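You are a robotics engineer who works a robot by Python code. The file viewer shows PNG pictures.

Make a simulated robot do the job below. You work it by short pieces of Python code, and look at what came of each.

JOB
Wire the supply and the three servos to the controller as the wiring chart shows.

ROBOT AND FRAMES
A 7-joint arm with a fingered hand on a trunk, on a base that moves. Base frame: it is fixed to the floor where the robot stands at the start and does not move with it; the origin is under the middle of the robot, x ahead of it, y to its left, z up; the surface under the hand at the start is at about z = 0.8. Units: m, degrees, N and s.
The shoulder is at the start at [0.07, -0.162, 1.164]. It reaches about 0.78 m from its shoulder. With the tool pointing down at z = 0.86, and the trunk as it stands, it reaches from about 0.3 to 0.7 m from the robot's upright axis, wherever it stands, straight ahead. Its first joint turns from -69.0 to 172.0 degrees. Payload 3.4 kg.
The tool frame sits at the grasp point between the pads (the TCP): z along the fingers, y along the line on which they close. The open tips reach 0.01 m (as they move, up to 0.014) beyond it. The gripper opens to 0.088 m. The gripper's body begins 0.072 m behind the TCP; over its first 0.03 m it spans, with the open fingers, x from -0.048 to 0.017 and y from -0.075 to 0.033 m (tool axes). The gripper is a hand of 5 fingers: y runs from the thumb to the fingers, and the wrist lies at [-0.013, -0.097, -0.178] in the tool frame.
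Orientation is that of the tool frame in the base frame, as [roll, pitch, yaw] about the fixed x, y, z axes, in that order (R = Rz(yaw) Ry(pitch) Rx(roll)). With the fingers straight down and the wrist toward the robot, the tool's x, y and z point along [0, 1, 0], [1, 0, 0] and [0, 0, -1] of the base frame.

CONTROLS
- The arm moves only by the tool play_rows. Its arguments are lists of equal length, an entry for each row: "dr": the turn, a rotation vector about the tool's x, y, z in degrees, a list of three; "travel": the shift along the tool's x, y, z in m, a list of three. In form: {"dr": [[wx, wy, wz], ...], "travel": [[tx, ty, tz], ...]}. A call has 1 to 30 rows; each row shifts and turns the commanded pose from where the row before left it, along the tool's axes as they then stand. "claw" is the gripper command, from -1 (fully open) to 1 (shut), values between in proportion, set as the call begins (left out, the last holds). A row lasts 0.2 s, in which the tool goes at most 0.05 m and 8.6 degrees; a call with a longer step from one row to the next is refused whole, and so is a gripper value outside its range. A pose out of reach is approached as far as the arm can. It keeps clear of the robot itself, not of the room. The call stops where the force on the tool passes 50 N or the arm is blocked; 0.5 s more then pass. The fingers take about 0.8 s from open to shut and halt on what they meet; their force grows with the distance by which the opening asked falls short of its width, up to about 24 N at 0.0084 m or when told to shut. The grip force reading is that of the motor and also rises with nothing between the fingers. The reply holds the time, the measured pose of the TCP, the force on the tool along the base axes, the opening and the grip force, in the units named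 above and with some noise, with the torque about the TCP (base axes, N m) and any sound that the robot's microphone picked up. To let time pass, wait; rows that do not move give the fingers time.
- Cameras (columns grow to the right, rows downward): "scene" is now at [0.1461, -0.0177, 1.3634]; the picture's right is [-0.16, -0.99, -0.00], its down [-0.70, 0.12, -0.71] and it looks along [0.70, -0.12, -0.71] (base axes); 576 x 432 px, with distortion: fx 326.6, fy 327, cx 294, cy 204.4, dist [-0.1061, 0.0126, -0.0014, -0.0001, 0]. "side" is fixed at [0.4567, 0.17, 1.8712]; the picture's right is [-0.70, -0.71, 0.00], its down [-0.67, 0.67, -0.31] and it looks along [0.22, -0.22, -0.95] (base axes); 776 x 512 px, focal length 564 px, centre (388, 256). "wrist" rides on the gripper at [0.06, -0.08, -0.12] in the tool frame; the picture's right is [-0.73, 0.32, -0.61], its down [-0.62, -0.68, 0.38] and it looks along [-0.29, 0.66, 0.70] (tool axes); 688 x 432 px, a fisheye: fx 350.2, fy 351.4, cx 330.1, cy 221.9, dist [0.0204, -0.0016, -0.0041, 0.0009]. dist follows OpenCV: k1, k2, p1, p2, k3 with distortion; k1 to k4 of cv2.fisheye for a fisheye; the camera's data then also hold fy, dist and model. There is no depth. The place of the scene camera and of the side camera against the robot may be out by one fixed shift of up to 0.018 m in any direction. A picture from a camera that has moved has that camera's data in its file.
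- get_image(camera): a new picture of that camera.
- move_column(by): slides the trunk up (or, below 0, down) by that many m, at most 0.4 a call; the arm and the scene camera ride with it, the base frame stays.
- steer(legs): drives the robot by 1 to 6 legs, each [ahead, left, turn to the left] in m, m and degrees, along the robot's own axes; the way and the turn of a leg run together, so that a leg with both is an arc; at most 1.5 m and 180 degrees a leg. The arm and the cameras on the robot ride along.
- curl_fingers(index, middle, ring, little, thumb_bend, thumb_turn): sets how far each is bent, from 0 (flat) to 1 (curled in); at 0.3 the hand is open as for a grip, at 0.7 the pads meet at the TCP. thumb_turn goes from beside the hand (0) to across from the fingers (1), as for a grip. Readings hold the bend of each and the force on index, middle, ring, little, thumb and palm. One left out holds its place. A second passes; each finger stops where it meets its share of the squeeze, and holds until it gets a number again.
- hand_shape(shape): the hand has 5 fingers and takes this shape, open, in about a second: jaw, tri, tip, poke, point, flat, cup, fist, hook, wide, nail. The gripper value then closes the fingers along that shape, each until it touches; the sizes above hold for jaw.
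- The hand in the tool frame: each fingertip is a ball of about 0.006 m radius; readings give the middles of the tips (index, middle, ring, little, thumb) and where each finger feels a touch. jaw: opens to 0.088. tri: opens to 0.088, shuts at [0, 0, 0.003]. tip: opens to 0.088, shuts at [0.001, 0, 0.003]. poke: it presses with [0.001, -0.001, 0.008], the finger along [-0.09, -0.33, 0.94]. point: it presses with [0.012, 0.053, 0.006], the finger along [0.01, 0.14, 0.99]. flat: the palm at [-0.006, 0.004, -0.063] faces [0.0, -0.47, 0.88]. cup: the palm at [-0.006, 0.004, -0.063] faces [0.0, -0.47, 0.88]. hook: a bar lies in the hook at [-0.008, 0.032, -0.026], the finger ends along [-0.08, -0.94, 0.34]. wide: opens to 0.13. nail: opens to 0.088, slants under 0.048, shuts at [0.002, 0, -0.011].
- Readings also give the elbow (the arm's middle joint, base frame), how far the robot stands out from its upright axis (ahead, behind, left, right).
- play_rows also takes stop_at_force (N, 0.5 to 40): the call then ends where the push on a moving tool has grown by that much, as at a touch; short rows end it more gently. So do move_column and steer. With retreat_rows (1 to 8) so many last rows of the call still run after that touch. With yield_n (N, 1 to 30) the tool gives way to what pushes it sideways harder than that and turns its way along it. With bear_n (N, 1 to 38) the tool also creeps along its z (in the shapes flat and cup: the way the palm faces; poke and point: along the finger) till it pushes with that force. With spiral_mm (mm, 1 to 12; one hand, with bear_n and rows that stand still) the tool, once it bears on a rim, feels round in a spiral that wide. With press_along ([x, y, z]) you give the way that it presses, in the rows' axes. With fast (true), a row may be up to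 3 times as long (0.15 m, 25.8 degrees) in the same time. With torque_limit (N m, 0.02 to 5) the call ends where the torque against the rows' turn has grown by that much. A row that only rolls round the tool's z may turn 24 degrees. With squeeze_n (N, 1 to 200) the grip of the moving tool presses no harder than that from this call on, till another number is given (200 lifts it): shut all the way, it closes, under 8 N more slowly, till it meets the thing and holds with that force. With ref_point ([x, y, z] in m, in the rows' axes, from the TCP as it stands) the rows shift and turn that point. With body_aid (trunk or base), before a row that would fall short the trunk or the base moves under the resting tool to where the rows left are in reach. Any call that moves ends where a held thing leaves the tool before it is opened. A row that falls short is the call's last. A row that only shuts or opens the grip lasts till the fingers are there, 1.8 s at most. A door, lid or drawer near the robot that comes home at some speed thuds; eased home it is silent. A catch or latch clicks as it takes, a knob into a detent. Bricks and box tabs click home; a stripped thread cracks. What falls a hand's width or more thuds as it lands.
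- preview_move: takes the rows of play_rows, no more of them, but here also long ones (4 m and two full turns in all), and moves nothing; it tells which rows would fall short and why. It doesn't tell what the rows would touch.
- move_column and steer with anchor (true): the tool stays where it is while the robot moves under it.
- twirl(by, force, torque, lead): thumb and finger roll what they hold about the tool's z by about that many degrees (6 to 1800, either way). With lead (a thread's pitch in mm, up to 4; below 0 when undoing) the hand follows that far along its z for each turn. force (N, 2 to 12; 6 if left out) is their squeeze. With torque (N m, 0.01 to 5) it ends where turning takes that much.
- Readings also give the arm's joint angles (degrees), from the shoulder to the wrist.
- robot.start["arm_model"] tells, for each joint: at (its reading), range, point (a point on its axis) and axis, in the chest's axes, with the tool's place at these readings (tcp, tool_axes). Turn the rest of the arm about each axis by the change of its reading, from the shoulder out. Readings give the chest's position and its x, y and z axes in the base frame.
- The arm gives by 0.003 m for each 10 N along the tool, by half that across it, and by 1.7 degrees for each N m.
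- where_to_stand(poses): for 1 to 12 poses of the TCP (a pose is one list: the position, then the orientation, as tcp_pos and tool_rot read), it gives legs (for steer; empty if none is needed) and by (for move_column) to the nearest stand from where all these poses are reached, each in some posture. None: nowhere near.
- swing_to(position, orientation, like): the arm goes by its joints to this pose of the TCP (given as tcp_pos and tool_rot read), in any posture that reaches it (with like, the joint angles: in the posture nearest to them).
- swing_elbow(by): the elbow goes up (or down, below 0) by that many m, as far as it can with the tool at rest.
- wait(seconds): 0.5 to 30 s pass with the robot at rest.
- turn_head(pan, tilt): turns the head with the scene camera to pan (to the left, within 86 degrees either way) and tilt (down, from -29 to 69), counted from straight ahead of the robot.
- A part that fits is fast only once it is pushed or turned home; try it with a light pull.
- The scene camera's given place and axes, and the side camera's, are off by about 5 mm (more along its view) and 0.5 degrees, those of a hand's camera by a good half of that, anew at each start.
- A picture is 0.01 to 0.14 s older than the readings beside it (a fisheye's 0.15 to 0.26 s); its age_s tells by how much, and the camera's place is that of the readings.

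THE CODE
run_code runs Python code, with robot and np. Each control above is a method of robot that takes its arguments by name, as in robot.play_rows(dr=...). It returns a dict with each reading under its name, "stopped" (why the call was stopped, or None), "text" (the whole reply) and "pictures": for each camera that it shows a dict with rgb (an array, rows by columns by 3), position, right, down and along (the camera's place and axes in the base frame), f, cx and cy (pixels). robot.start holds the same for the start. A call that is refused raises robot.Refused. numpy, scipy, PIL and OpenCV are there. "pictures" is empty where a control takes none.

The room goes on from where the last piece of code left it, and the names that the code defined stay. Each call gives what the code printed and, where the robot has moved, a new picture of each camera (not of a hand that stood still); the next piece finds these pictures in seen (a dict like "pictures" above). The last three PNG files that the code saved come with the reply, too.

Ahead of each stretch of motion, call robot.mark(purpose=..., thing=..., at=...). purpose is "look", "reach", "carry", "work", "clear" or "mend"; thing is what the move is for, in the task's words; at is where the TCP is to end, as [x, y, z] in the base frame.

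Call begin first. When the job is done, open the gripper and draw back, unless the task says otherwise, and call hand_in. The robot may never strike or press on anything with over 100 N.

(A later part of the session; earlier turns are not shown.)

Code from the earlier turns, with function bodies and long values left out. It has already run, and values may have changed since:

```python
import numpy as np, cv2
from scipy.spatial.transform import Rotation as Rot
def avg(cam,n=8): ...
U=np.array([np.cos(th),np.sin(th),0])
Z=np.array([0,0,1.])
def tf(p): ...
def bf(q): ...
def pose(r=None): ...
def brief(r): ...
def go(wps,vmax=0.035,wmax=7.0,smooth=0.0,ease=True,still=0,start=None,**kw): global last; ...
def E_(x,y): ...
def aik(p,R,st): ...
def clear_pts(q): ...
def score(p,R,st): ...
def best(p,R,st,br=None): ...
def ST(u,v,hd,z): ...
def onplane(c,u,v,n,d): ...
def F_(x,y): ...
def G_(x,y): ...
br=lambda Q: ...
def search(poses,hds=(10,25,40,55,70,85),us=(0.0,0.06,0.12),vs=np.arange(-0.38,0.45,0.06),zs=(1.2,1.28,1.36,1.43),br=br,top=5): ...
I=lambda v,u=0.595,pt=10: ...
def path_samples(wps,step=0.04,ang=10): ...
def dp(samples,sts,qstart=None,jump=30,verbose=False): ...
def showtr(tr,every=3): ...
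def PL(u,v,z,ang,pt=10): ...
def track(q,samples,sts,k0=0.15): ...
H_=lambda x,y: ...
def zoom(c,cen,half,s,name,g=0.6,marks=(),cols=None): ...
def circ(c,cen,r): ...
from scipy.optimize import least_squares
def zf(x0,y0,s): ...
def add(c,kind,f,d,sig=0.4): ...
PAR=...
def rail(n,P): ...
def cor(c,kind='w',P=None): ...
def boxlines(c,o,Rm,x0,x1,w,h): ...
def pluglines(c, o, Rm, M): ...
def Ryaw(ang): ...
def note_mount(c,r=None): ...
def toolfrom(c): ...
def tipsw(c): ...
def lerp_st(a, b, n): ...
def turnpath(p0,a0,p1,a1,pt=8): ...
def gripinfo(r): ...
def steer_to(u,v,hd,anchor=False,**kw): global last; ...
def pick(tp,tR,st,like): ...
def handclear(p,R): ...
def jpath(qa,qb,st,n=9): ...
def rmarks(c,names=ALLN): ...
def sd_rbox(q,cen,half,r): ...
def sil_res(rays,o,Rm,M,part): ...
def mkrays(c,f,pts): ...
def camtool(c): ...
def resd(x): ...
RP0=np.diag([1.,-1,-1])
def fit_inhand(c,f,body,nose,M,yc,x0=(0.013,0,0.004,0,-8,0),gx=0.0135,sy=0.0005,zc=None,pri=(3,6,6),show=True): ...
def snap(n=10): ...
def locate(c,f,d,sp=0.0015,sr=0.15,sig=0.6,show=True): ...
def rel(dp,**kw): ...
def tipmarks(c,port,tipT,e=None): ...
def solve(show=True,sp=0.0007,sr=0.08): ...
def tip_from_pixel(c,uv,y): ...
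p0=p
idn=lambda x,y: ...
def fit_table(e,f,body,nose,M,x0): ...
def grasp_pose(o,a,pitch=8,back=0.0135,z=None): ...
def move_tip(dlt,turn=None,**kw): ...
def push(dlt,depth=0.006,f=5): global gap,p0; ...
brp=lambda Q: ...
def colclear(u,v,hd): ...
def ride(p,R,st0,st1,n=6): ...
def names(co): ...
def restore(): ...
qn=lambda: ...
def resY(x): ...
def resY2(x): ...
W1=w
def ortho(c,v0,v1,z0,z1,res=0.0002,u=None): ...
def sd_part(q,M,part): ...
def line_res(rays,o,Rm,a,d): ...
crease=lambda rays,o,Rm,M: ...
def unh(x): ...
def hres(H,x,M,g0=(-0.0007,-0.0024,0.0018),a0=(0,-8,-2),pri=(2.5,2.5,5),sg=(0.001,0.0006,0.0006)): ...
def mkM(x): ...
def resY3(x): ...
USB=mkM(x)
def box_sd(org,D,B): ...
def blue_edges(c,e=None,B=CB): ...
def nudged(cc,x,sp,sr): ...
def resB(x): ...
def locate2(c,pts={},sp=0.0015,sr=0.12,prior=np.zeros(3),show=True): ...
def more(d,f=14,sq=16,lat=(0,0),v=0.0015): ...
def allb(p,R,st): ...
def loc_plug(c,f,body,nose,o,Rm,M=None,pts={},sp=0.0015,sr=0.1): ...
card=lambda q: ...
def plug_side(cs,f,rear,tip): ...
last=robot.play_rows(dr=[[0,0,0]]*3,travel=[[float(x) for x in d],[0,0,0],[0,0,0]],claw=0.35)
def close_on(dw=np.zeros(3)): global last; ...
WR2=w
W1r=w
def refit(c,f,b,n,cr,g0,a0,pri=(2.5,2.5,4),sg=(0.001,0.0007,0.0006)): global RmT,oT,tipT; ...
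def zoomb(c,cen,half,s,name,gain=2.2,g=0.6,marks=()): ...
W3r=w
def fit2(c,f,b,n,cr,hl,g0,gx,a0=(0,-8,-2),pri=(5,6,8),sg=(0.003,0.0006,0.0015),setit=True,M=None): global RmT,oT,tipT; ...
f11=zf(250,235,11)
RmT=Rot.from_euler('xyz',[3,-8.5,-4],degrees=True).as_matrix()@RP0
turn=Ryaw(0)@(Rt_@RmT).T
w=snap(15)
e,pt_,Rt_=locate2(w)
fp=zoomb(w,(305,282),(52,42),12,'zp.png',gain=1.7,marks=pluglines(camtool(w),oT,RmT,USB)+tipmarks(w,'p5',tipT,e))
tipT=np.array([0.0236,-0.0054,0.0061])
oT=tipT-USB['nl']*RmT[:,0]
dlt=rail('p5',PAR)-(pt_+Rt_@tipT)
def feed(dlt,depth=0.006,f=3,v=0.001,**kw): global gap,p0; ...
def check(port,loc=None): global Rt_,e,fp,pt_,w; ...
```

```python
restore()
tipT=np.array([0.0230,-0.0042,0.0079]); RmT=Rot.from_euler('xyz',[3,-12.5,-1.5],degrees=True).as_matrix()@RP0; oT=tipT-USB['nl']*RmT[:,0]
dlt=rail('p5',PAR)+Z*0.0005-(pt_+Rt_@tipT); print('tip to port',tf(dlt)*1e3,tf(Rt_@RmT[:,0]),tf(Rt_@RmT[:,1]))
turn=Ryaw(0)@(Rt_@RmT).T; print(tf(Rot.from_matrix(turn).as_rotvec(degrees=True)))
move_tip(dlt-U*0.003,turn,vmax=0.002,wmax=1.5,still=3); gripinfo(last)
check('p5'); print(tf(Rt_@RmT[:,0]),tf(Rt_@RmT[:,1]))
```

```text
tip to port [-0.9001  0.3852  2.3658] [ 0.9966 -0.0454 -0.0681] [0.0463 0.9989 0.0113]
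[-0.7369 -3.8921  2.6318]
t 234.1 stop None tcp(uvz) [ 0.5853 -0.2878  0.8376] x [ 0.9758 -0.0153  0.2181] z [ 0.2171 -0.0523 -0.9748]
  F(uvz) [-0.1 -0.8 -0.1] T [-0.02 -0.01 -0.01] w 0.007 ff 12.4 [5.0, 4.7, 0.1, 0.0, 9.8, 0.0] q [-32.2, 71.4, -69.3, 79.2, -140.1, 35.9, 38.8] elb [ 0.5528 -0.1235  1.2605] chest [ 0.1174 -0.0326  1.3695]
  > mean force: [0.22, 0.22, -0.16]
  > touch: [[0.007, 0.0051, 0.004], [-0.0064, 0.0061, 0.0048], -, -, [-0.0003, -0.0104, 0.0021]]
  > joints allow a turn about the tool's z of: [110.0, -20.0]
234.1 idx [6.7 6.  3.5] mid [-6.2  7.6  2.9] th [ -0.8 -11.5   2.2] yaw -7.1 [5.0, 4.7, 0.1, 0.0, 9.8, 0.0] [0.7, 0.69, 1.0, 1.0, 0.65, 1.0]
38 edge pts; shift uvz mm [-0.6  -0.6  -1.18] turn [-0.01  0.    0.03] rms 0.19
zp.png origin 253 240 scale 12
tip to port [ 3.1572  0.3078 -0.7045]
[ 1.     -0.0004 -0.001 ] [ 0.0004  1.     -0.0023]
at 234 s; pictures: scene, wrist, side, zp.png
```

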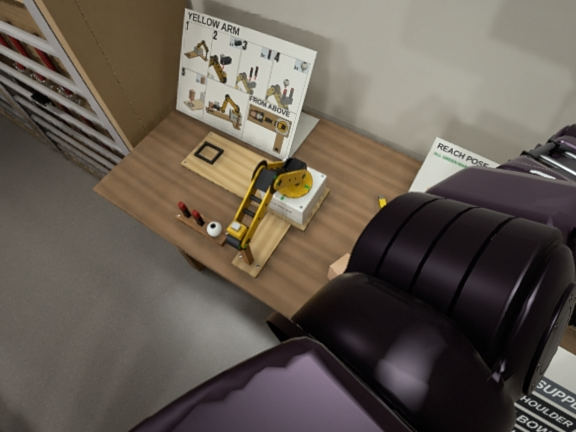

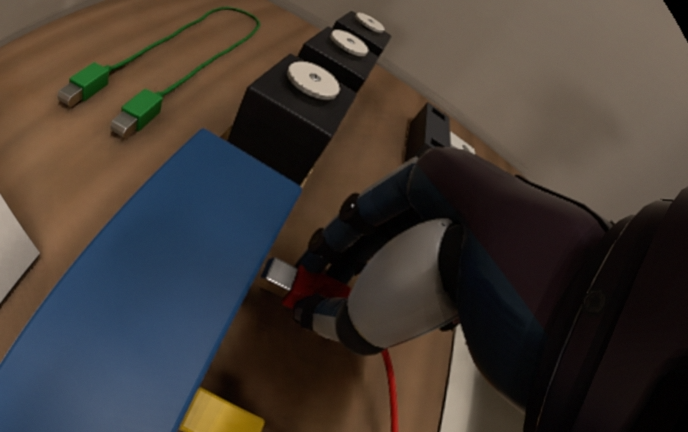

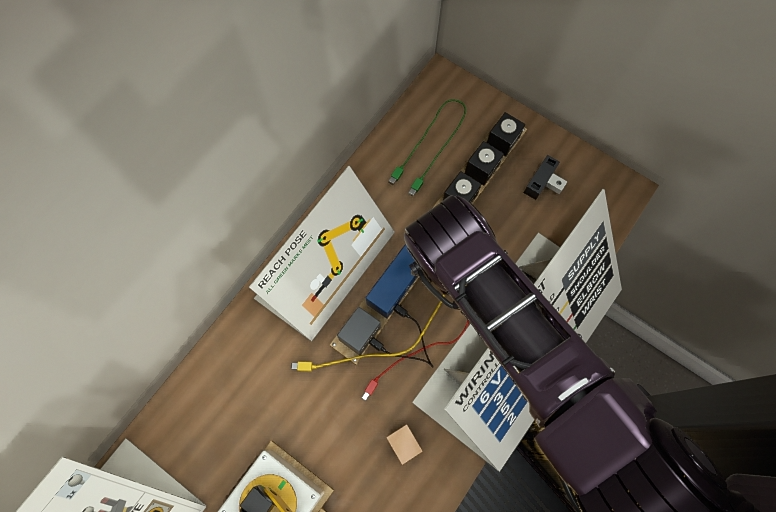

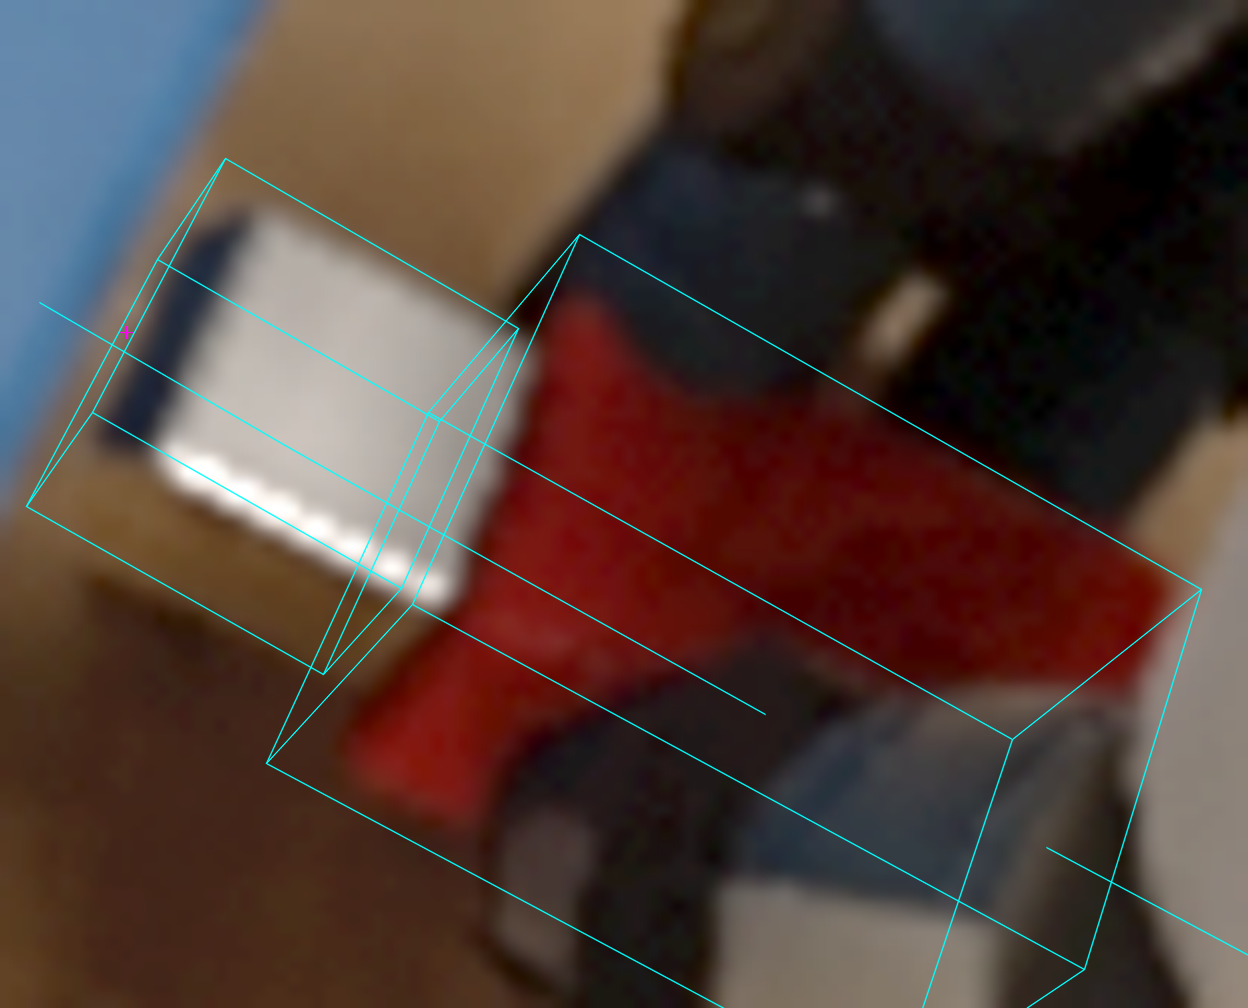

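```python
tipT=np.array([0.0227,-0.0051,0.0079]); RmT=Rot.from_euler('xyz',[3,-12.5,-4],degrees=True).as_matrix()@RP0; oT=tipT-USB['nl']*RmT[:,0]
dlt=rail('p5',PAR)+Z*0.0004-(pt_+Rt_@tipT); print(tf(dlt)*1e3)
feed(dlt,0.007,3); check('p5')
```

```text
[ 3.4268 -0.5952 -0.1955]
t 236.9 stop stopped in row 11: the force on the tool changed by as much as was asked; the commanded pose now lies on the row's line, as far along as the tool got tcp(uvz) [ 0.5927 -0.2882  0.8369] x [ 0.9758 -0.0153  0.2181] z [ 0.2171 -0.0523 -0.9748]
  F(uvz) [-1.7  0.6 -0.9] T [-0.01  0.    0.  ] w 0.0084 ff 11.9 [4.8, 5.2, 0.1, 0.0, 10.6, 0.0] q [-31.8, 71.5, -69.5, 77.6, -138.3, 34.7, 36.7] elb [ 0.5532 -0.1253  1.2594] chest [ 0.117  -0.0325  1.3694]
  > touch: [[0.0069, 0.0051, 0.0019], [-0.0069, 0.0061, 0.005], -, -, [-0.0007, -0.0106, 0.0021]]
  > joints allow a turn about the tool's z of: [100.0, -20.0]
  > stopped in row 11: the force on the tool changed by as much as was asked; the commanded pose now lies on the row's line, as far along as the tool got
236.9 idx [6.9 6.1 1.3] mid [-6.5  6.9  3.5] th [ -0.8 -11.5   2.2] yaw -3.4 [4.8, 5.2, 0.1, 0.0, 10.6, 0.0] [0.71, 0.69, 1.0, 1.0, 0.64, 1.0]
past the face mm 4.0
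39 edge pts; shift uvz mm [ 0.8  -0.17 -1.13] turn [ 0.01 -0.01  0.01] rms 0.19
zp.png origin 253 240 scale 12
tip to port [-4.1372  0.7082 -0.7043]
at 237 s; pictures: scene, wrist, side, zp.png
```

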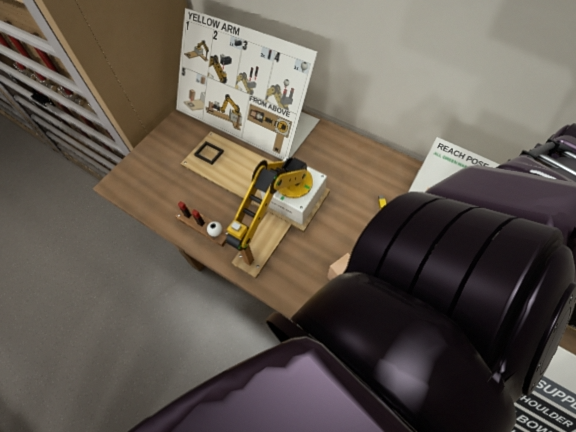

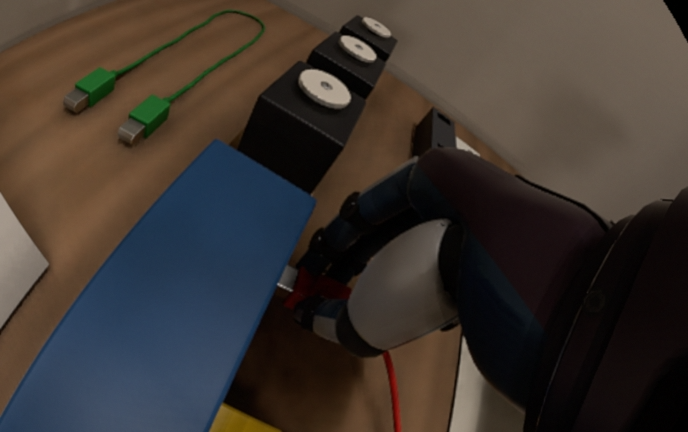

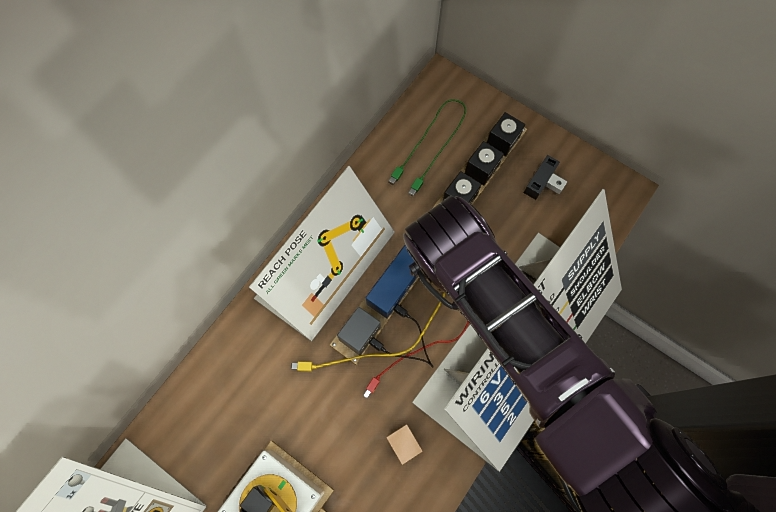

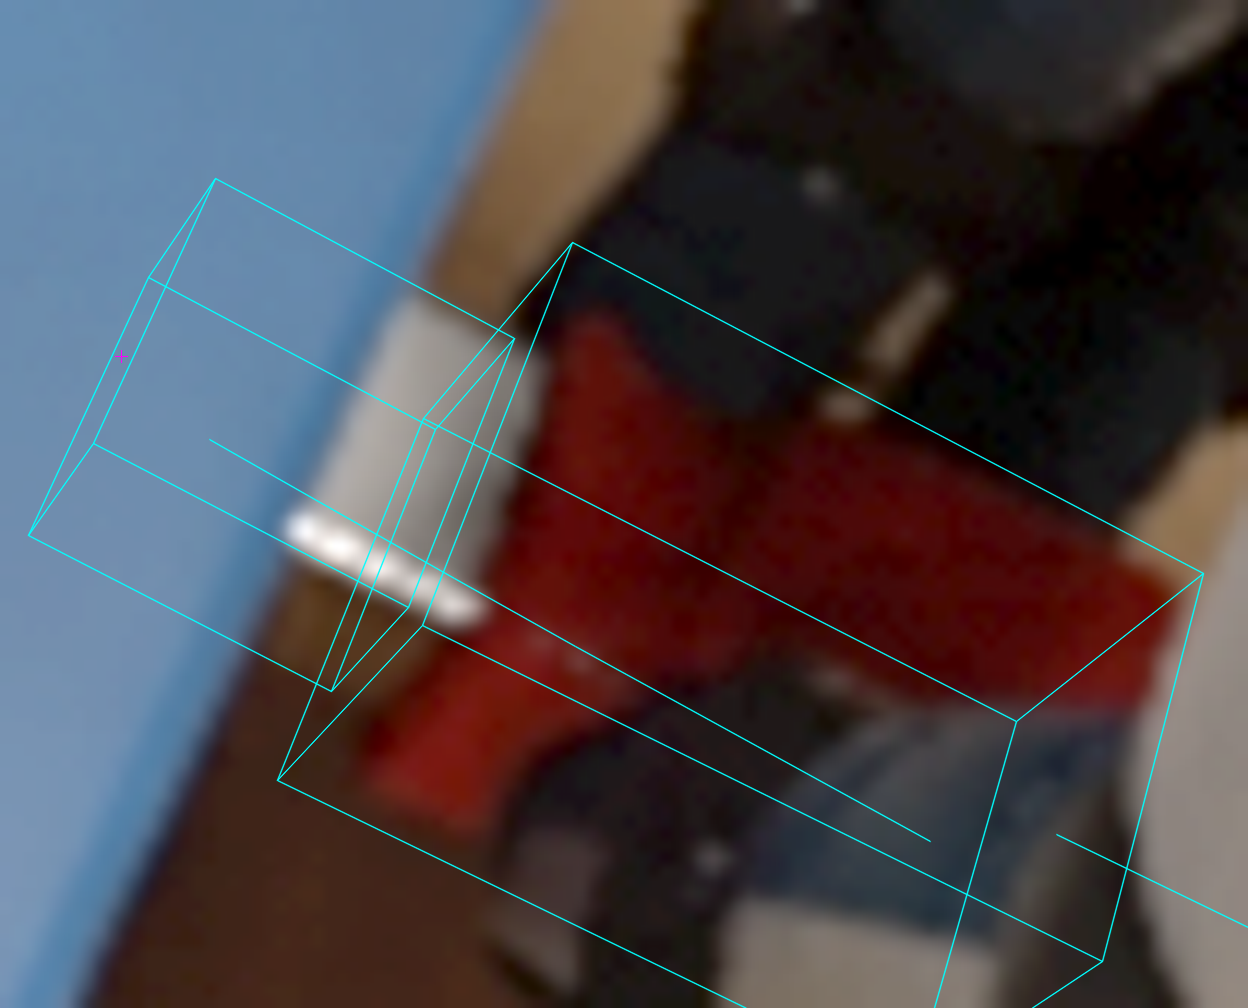

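```python
more(0.009,10,sq=16,lat=(0.0005,-0.0003)); check('p5')
```

```text
t 238.8 stop None tcp(uvz) [ 0.5974 -0.2881  0.8371] x [ 0.9769 -0.0153  0.213 ] z [ 0.2119 -0.0539 -0.9758]
  F(uvz) [-7.6 -0.8  0.1] T [ 0.02  0.03 -0.01] w 0.007 ff 16.2 [7.4, 7.1, 0.0, 0.1, 14.2, 0.0] q [-31.2, 71.6, -69.7, 76.2, -135.8, 33.9, 33.9] elb [ 0.5528 -0.122   1.2588] chest [ 0.115  -0.032   1.3707]
  > mean force: [-6.89, -1.59, 0.61]
  > touch: [[0.007, 0.0047, 0.0016], [-0.0091, 0.0064, 0.0057], -, -, [-0.0004, -0.0111, 0.0014]]
  > joints allow a turn about the tool's z of: [90.0, -20.0]
238.8 idx [7.  5.4 3.2] mid [-8.3  7.4  3. ] th [ -0.8 -11.5   2.2] yaw -7.4 [7.4, 7.1, 0.0, 0.1, 14.2, 0.0] [0.7, 0.7, 1.0, 1.0, 0.64, 1.0]
tcp past the first touch mm 8.7
38 edge pts; shift uvz mm [ 0.39 -0.39 -0.97] turn [ 0.01 -0.01  0.01] rms 0.15
zp.png origin 253 240 scale 12
tip to port [-8.8478  0.346  -0.4853]
at 239 s; pictures: scene, wrist, side, zp.png
```

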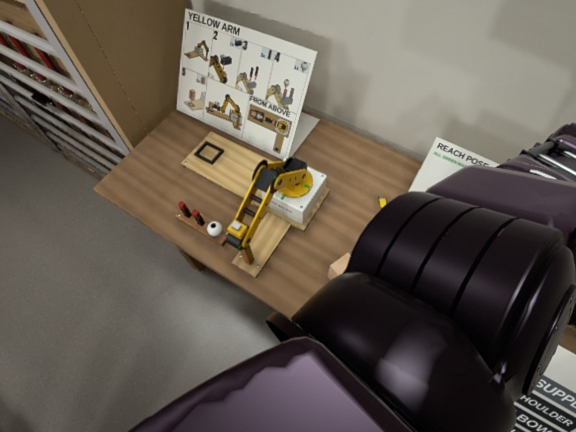

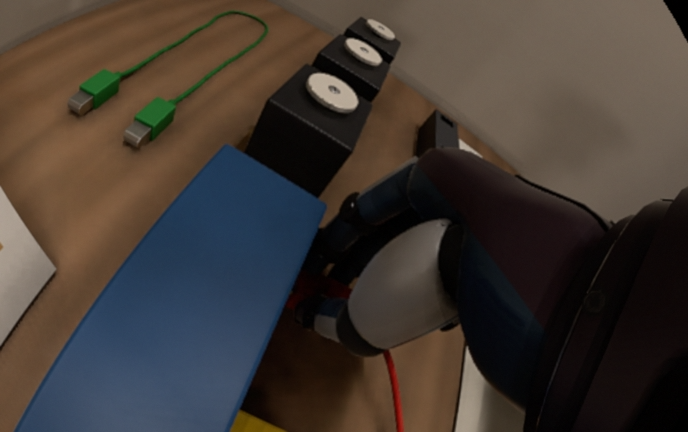

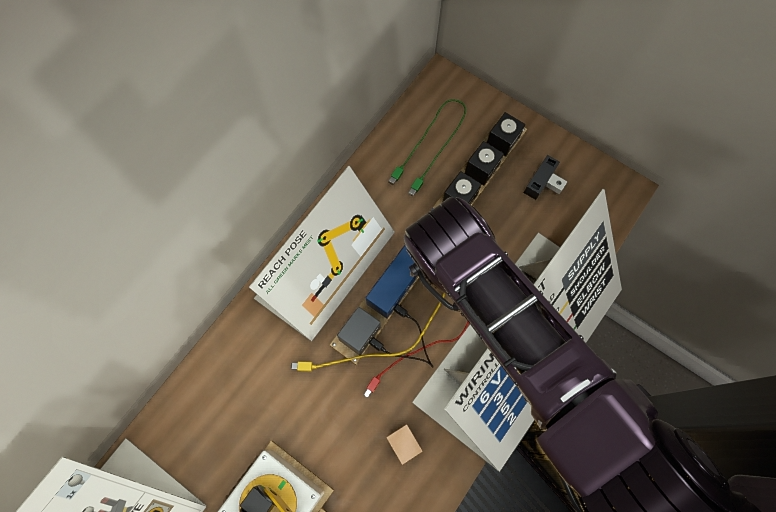

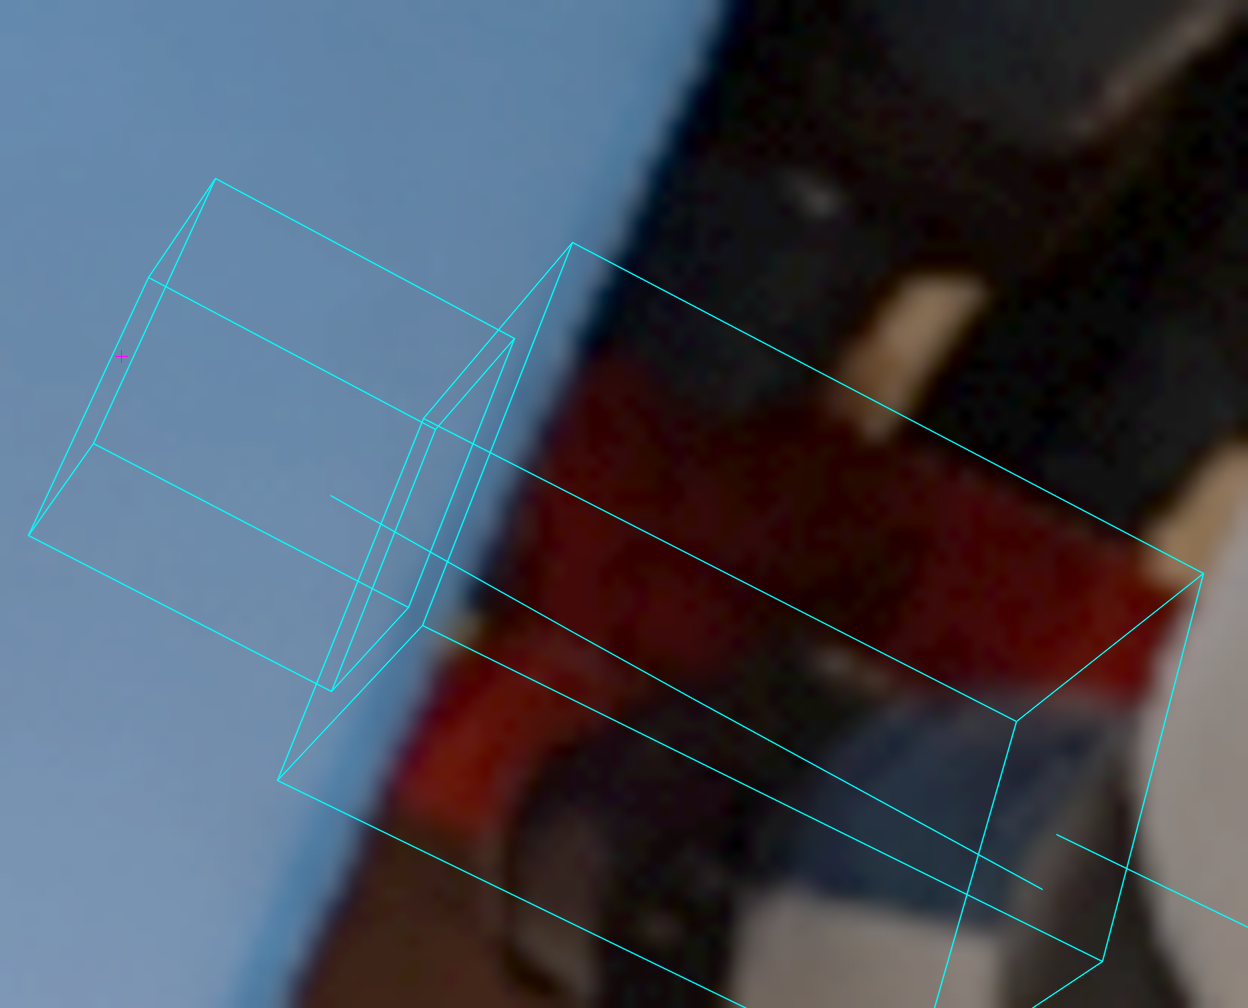

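```python
robot.mark(purpose='mend',thing='red lead, first plug: grip it farther back',at=[float(x) for x in pose()[0]-U*0.0055])
p,R=pose(); go([(p-U*0.004,None)],vmax=0.004,ease=False)
p,R=pose(); d=[float(x) for x in R.T@(-U*0.0028)]
last=robot.play_rows(dr=[[0,0,0]]*4,travel=[[0,0,0],[0,0,0],d,d],claw=0.4); gripinfo(last)
last=robot.play_rows(dr=[[0,0,0]]*5,travel=[[0,0,0]]*5,claw=1,squeeze_n=16); brief(last); gripinfo(last)
check('p5')
```

```text
t 239.4 stop None tcp(uvz) [ 0.5976 -0.288   0.8381] x [ 0.9762 -0.0136  0.2164] z [ 0.2154 -0.0553 -0.975 ]
  F(uvz) [-3.3  1.   1.9] T [-0.01 -0.01  0.02] w 0.007 ff 16.4 [7.4, 6.8, 0.0, 0.1, 15.5, 0.0] q [-31.5, 71.5, -69.6, 76.5, -137.0, 34.2, 35.0] elb [ 0.5515 -0.1221  1.2593] chest [ 0.1173 -0.0331  1.3711]
  > touch: [[0.0073, 0.0049, 0.0014], [-0.0093, 0.0061, 0.0043], -, -, [-0.0018, -0.0106, 0.0021]]
  > joints allow a turn about the tool's z of: [100.0, -20.0]
241.5 idx [ 8.  17.9  3.3] mid [-8.3 18.6  3.2] th [  0.2 -20.    2.2] yaw -2.5 [0.1, 0.0, 0.0, 0.0, 0.1, 0.1] [0.58, 0.59, 0.95, 0.97, 0.57, 1.0]
t 243.6 stop None tcp(uvz) [ 0.5929 -0.2876  0.8361] x [ 0.9758 -0.0136  0.2181] z [ 0.2171 -0.0536 -0.9747]
  F(uvz) [ 1.7 -0.1 -0.8] T [ 0.01  0.01 -0.03] w 0.0118 ff 16.3 [7.4, 6.6, 0.1, 0.1, 13.7, 0.0] q [-31.8, 71.4, -69.4, 77.5, -138.4, 34.9, 36.6] elb [ 0.5528 -0.1238  1.26  ] chest [ 0.1178 -0.0329  1.3699]
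  > mean force: [-0.28, -0.05, 0.01]
  > touch: [[0.0078, 0.0046, 0.0029], [-0.0069, 0.0054, 0.0014], -, -, [0.0006, -0.0116, 0.002]]
  > joints allow a turn about the tool's z of: [100.0, -20.0]
243.6 idx [7.6 8.3 2.5] mid [-7.2  8.3  2.2] th [ -0.3 -14.9   2.5] yaw 0.0 [7.4, 6.6, 0.1, 0.1, 13.7, 0.0] [0.69, 0.69, 0.97, 0.98, 0.61, 1.0]
38 edge pts; shift uvz mm [ 1.19  0.55 -1.57] turn [ 0.02 -0.01  0.  ] rms 0.23
zp.png origin 253 240 scale 12
tip to port [-4.5064  0.4475  0.1991]
at 244 s; pictures: scene, wrist, side, zp.png
```

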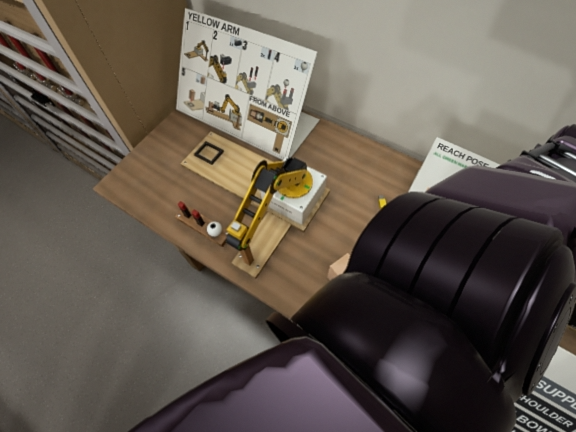

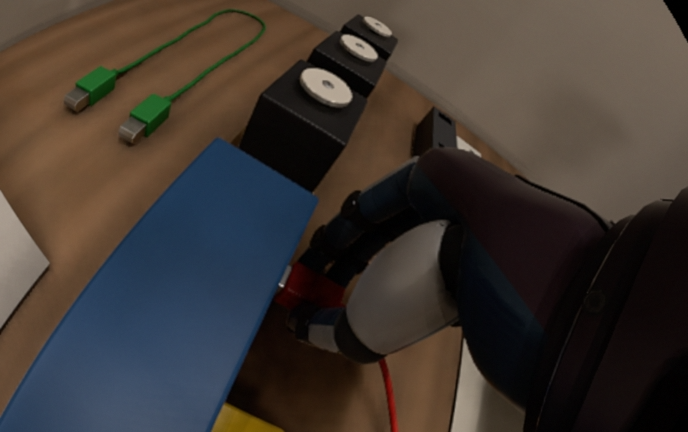

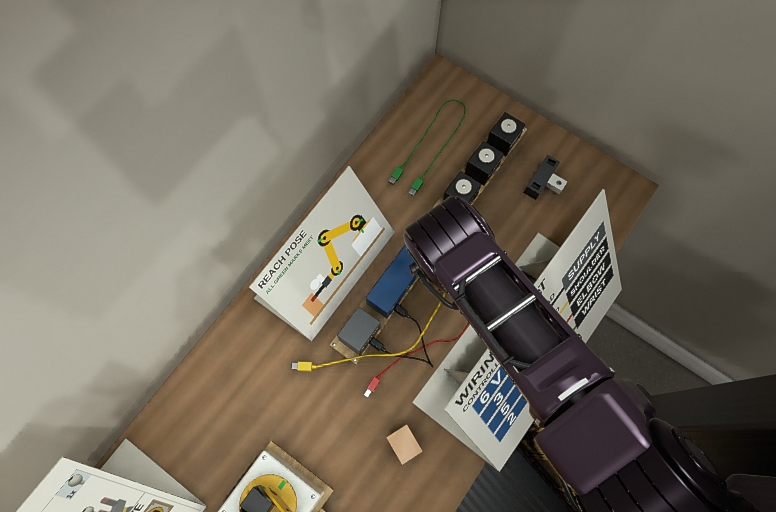

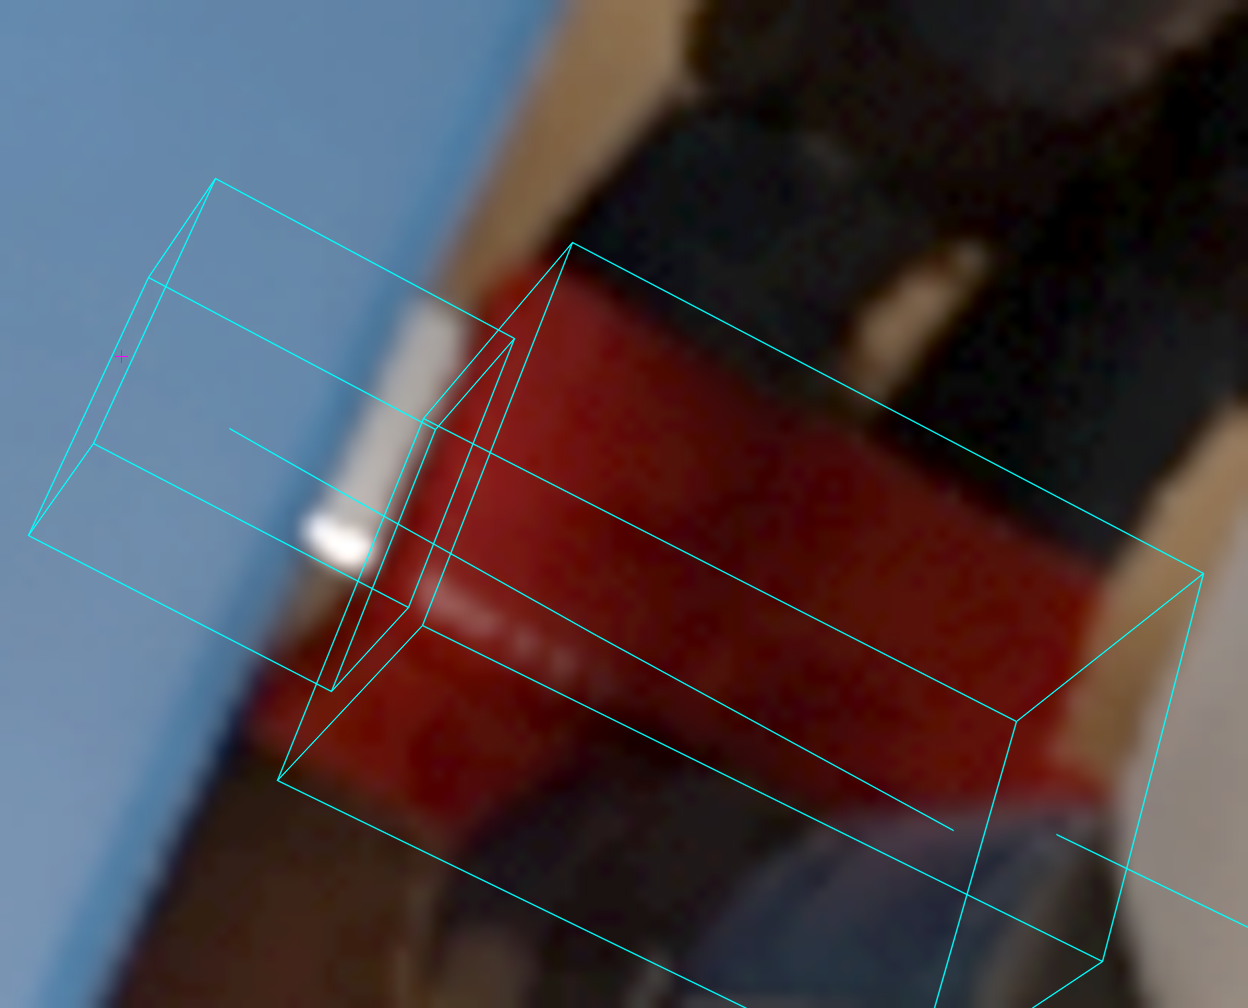

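```python
robot.mark(purpose='work',thing='red lead, first plug into controller port 5',at=[float(x) for x in pose()[0]+U*0.007])
more(0.0155,18,sq=16); check('p5')
```

```text
t 246.4 stop None tcp(uvz) [ 0.5993 -0.2887  0.8361] x [ 0.978  -0.0188  0.2079] z [ 0.2067 -0.0528 -0.977 ]
  F(uvz) [-13.9  -0.7   1.5] T [-0.03  0.01  0.06] w 0.01 ff 16.4 [7.7, 7.4, 0.0, 0.0, 15.1, 0.0] q [-30.9, 71.4, -69.9, 75.0, -134.2, 33.0, 31.9] elb [ 0.5519 -0.1212  1.2552] chest [ 0.1131 -0.0313  1.3701]
  > mean force: [-13.72, -3.31, 1.33]
  > touch: [[0.0064, 0.0045, 0.0028], [-0.009, 0.0045, 0.0031], -, -, [-0.0037, -0.011, 0.0027]]
  > joints allow a turn about the tool's z of: [90.0, -20.0]
246.4 idx [5.4 6.6 3. ] mid [-8.9  8.3  2.8] th [ -4.2 -14.8   1.2] yaw -6.8 [7.7, 7.4, 0.0, 0.0, 15.1, 0.0] [0.69, 0.68, 1.0, 1.0, 0.61, 1.0]
tcp past the first touch mm 10.6
38 edge pts; shift uvz mm [-0.69 -0.63 -0.94] turn [-0.    0.01 -0.  ] rms 0.16
zp.png origin 253 240 scale 12
tip to port [-10.187    1.4023   0.2035]
at 246 s; pictures: scene, wrist, side, zp.png
```

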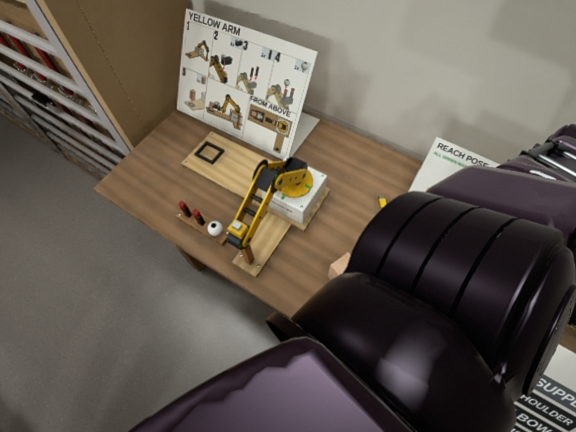

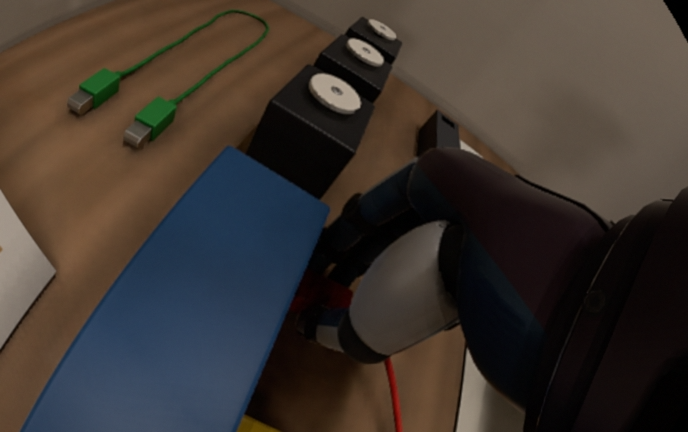

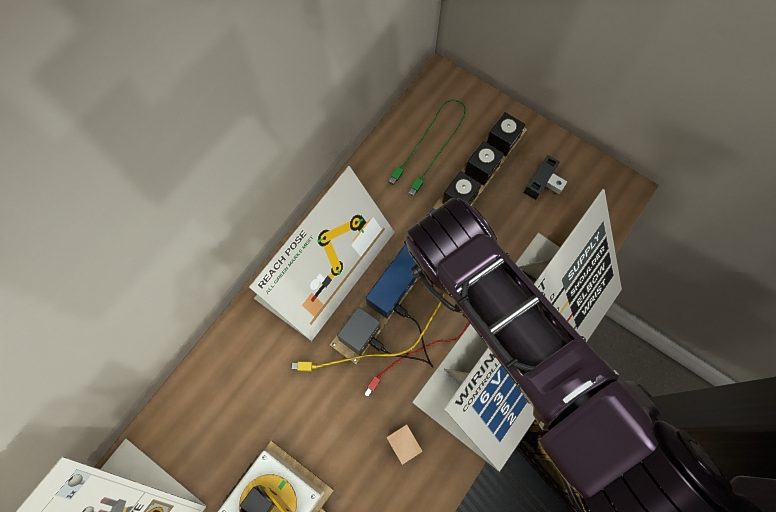

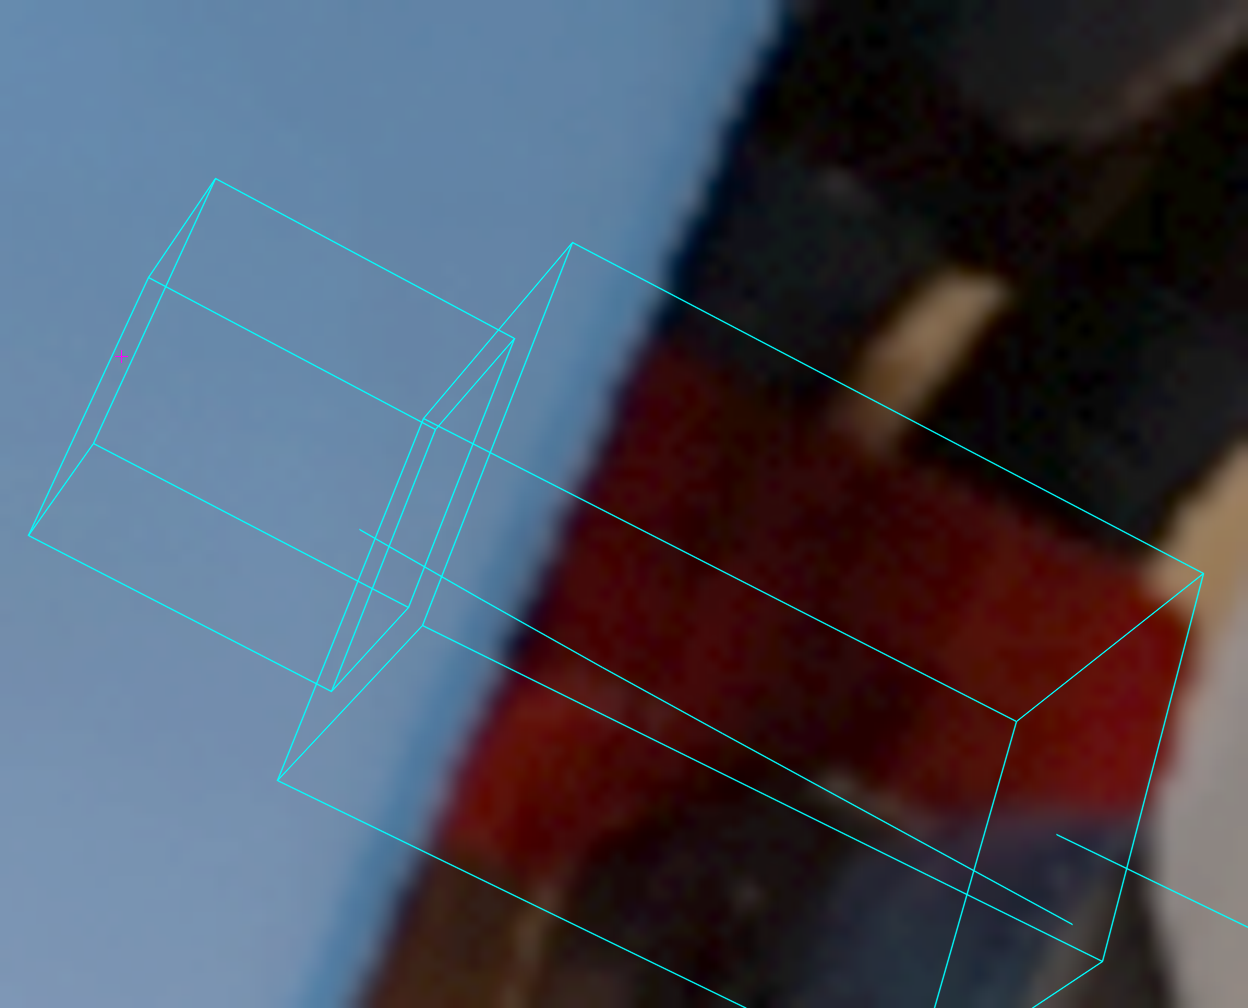

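```python
more(0.007,14,sq=21,lat=(0.0005,0.0003)); check('p5')
```

```text
t 248.0 stop None tcp(uvz) [ 0.6033 -0.2893  0.8371] x [ 0.9789 -0.0256  0.2028] z [ 0.2012 -0.0541 -0.9781]
  F(uvz) [-21.4   0.2   2.6] T [ 0.01  0.09 -0.16] w 0.0085 ff 20.7 [22.1, 10.9, 0.1, 0.0, 21.4, 0.1] q [-30.5, 71.4, -70.1, 73.8, -131.8, 32.1, 29.5] elb [ 0.5525 -0.1232  1.2584] chest [ 0.1123 -0.0321  1.3709]
  > mean force: [-21.05, -3.48, 1.83]
  > touch: [[0.0065, 0.0054, 0.0043], [-0.0043, 0.0038, 0.0021], -, -, [-0.0042, -0.0118, 0.0016]]
  > joints allow a turn about the tool's z of: [80.0, -20.0]
  > heard: snap
248.0 idx [5.4 6.6 3. ] mid [-5.6  7.4  2.4] th [ -4.2 -14.8   1.2] yaw -4.2 [22.1, 10.9, 0.1, 0.0, 21.4, 0.1] [0.7, 0.69, 1.0, 1.0, 0.6, 1.0]
tcp past the first touch mm 14.6
38 edge pts; shift uvz mm [ 0.32  0.29 -0.76] turn [ 0.01 -0.    0.07] rms 0.17
zp.png origin 253 240 scale 12
tip to port [-13.5208   0.9632   0.0591]
at 248 s; pictures: scene, wrist, side, zp.png
```

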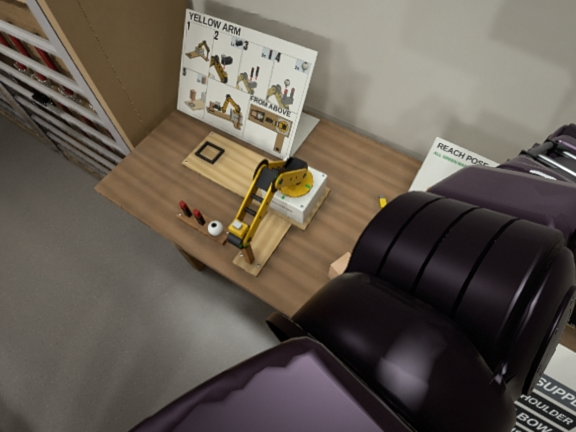

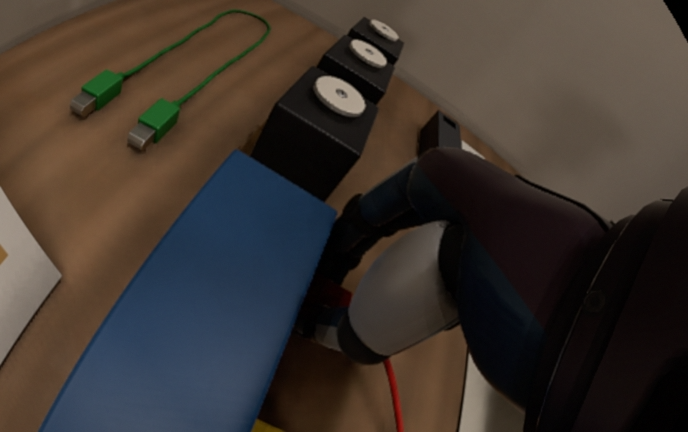

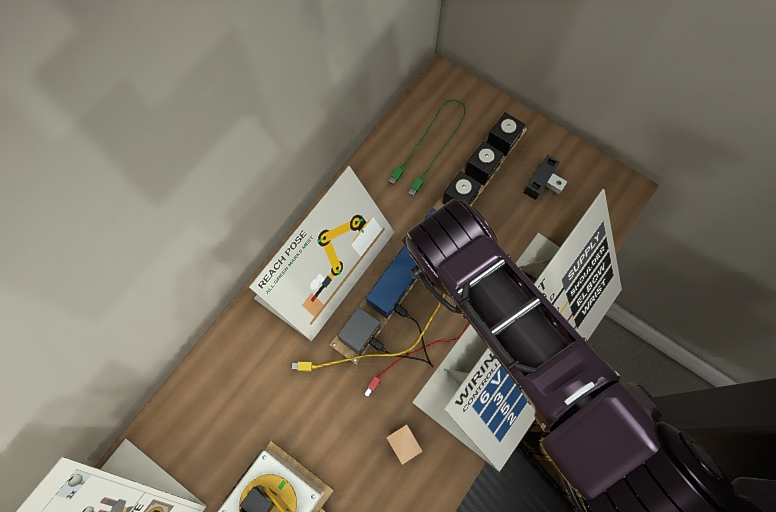

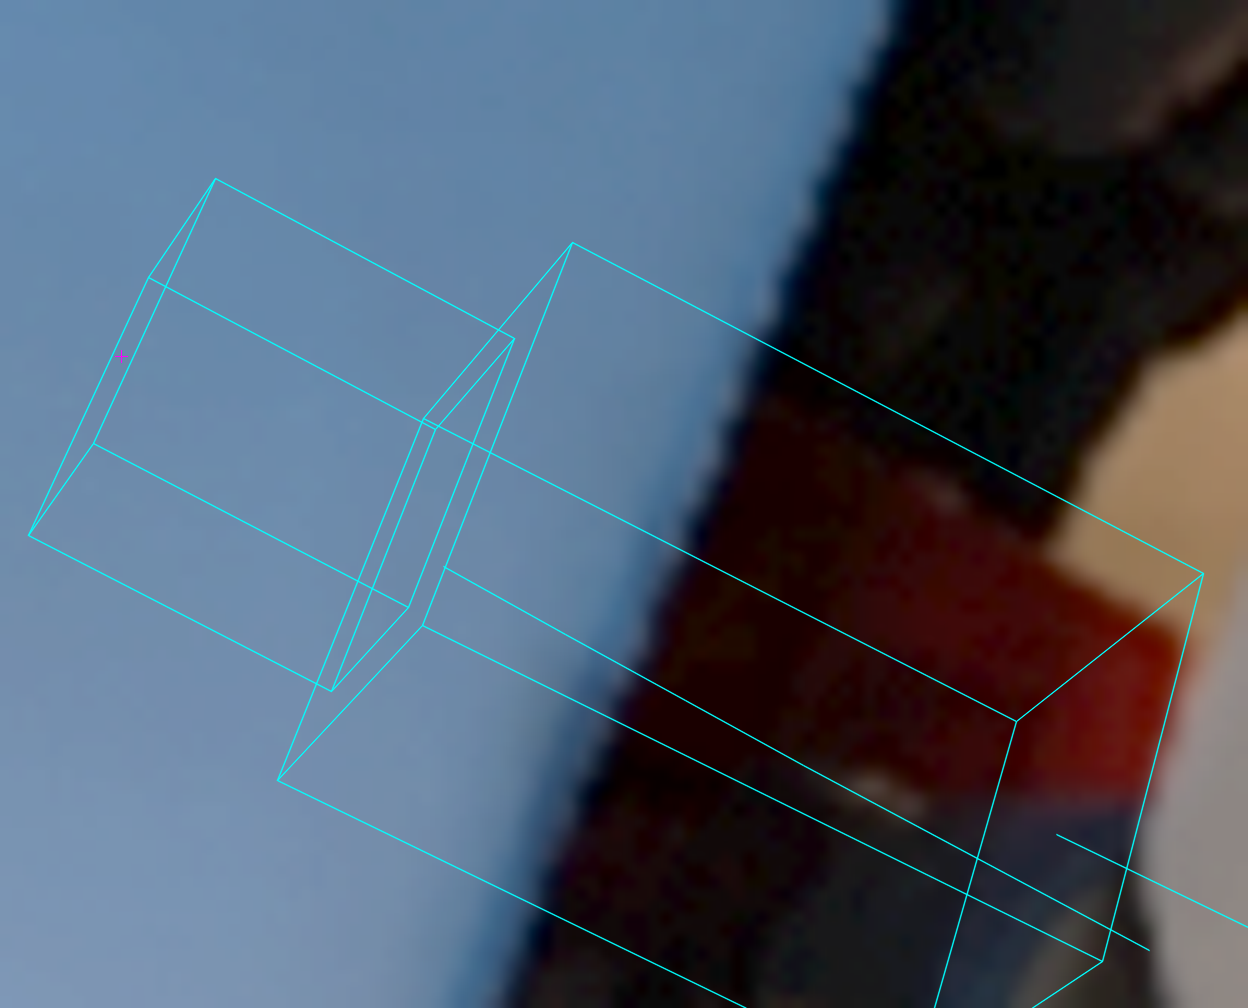

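```python
p,R=pose(); go([(p-U*0.015,None)],vmax=0.004,ease=False,still=3,squeeze_n=12); gripinfo(last); check('p5')
s=avg('side',14); cs=cor(s,'s'); fs=zoom(s,(355,365),(85,55),7,'zs.png',0.7)
```

```text
t 249.5 stop None tcp(uvz) [ 0.6021 -0.2869  0.8376] x [ 0.9758 -0.017   0.2181] z [ 0.2169 -0.0544 -0.9747]
  F(uvz) [-1.5 -1.1  0.7] T [ 0.02 -0.01  0.  ] w 0.0106 ff 12.3 [7.8, 4.9, 0.0, 0.1, 10.3, 0.0] q [-31.3, 71.6, -69.4, 76.0, -135.9, 33.9, 33.9] elb [ 0.5496 -0.1184  1.2598] chest [ 0.1165 -0.0317  1.3698]
  > mean force: [-1.62, -1.13, 0.28]
  > touch: [[0.0081, 0.0051, 0.0041], [-0.006, 0.005, 0.0034], -, -, [-0.0018, -0.0111, 0.0023]]
  > joints allow a turn about the tool's z of: [90.0, -20.0]
249.5 idx [7.4 8.5 3.7] mid [-7.2  8.2  2.8] th [ -1.9 -14.8   1.6] yaw 1.2 [7.8, 4.9, 0.0, 0.1, 10.3, 0.0] [0.68, 0.68, 1.0, 1.0, 0.61, 1.0]
38 edge pts; shift uvz mm [-0.19  0.09 -0.37] turn [0.   0.01 0.08] rms 0.16
zp.png origin 253 240 scale 12
tip to port [-12.2863   0.0254  -0.3701]
zs.png origin 270 310 scale 7
at 250 s; pictures: scene, wrist, side, zp.png, zs.png
```

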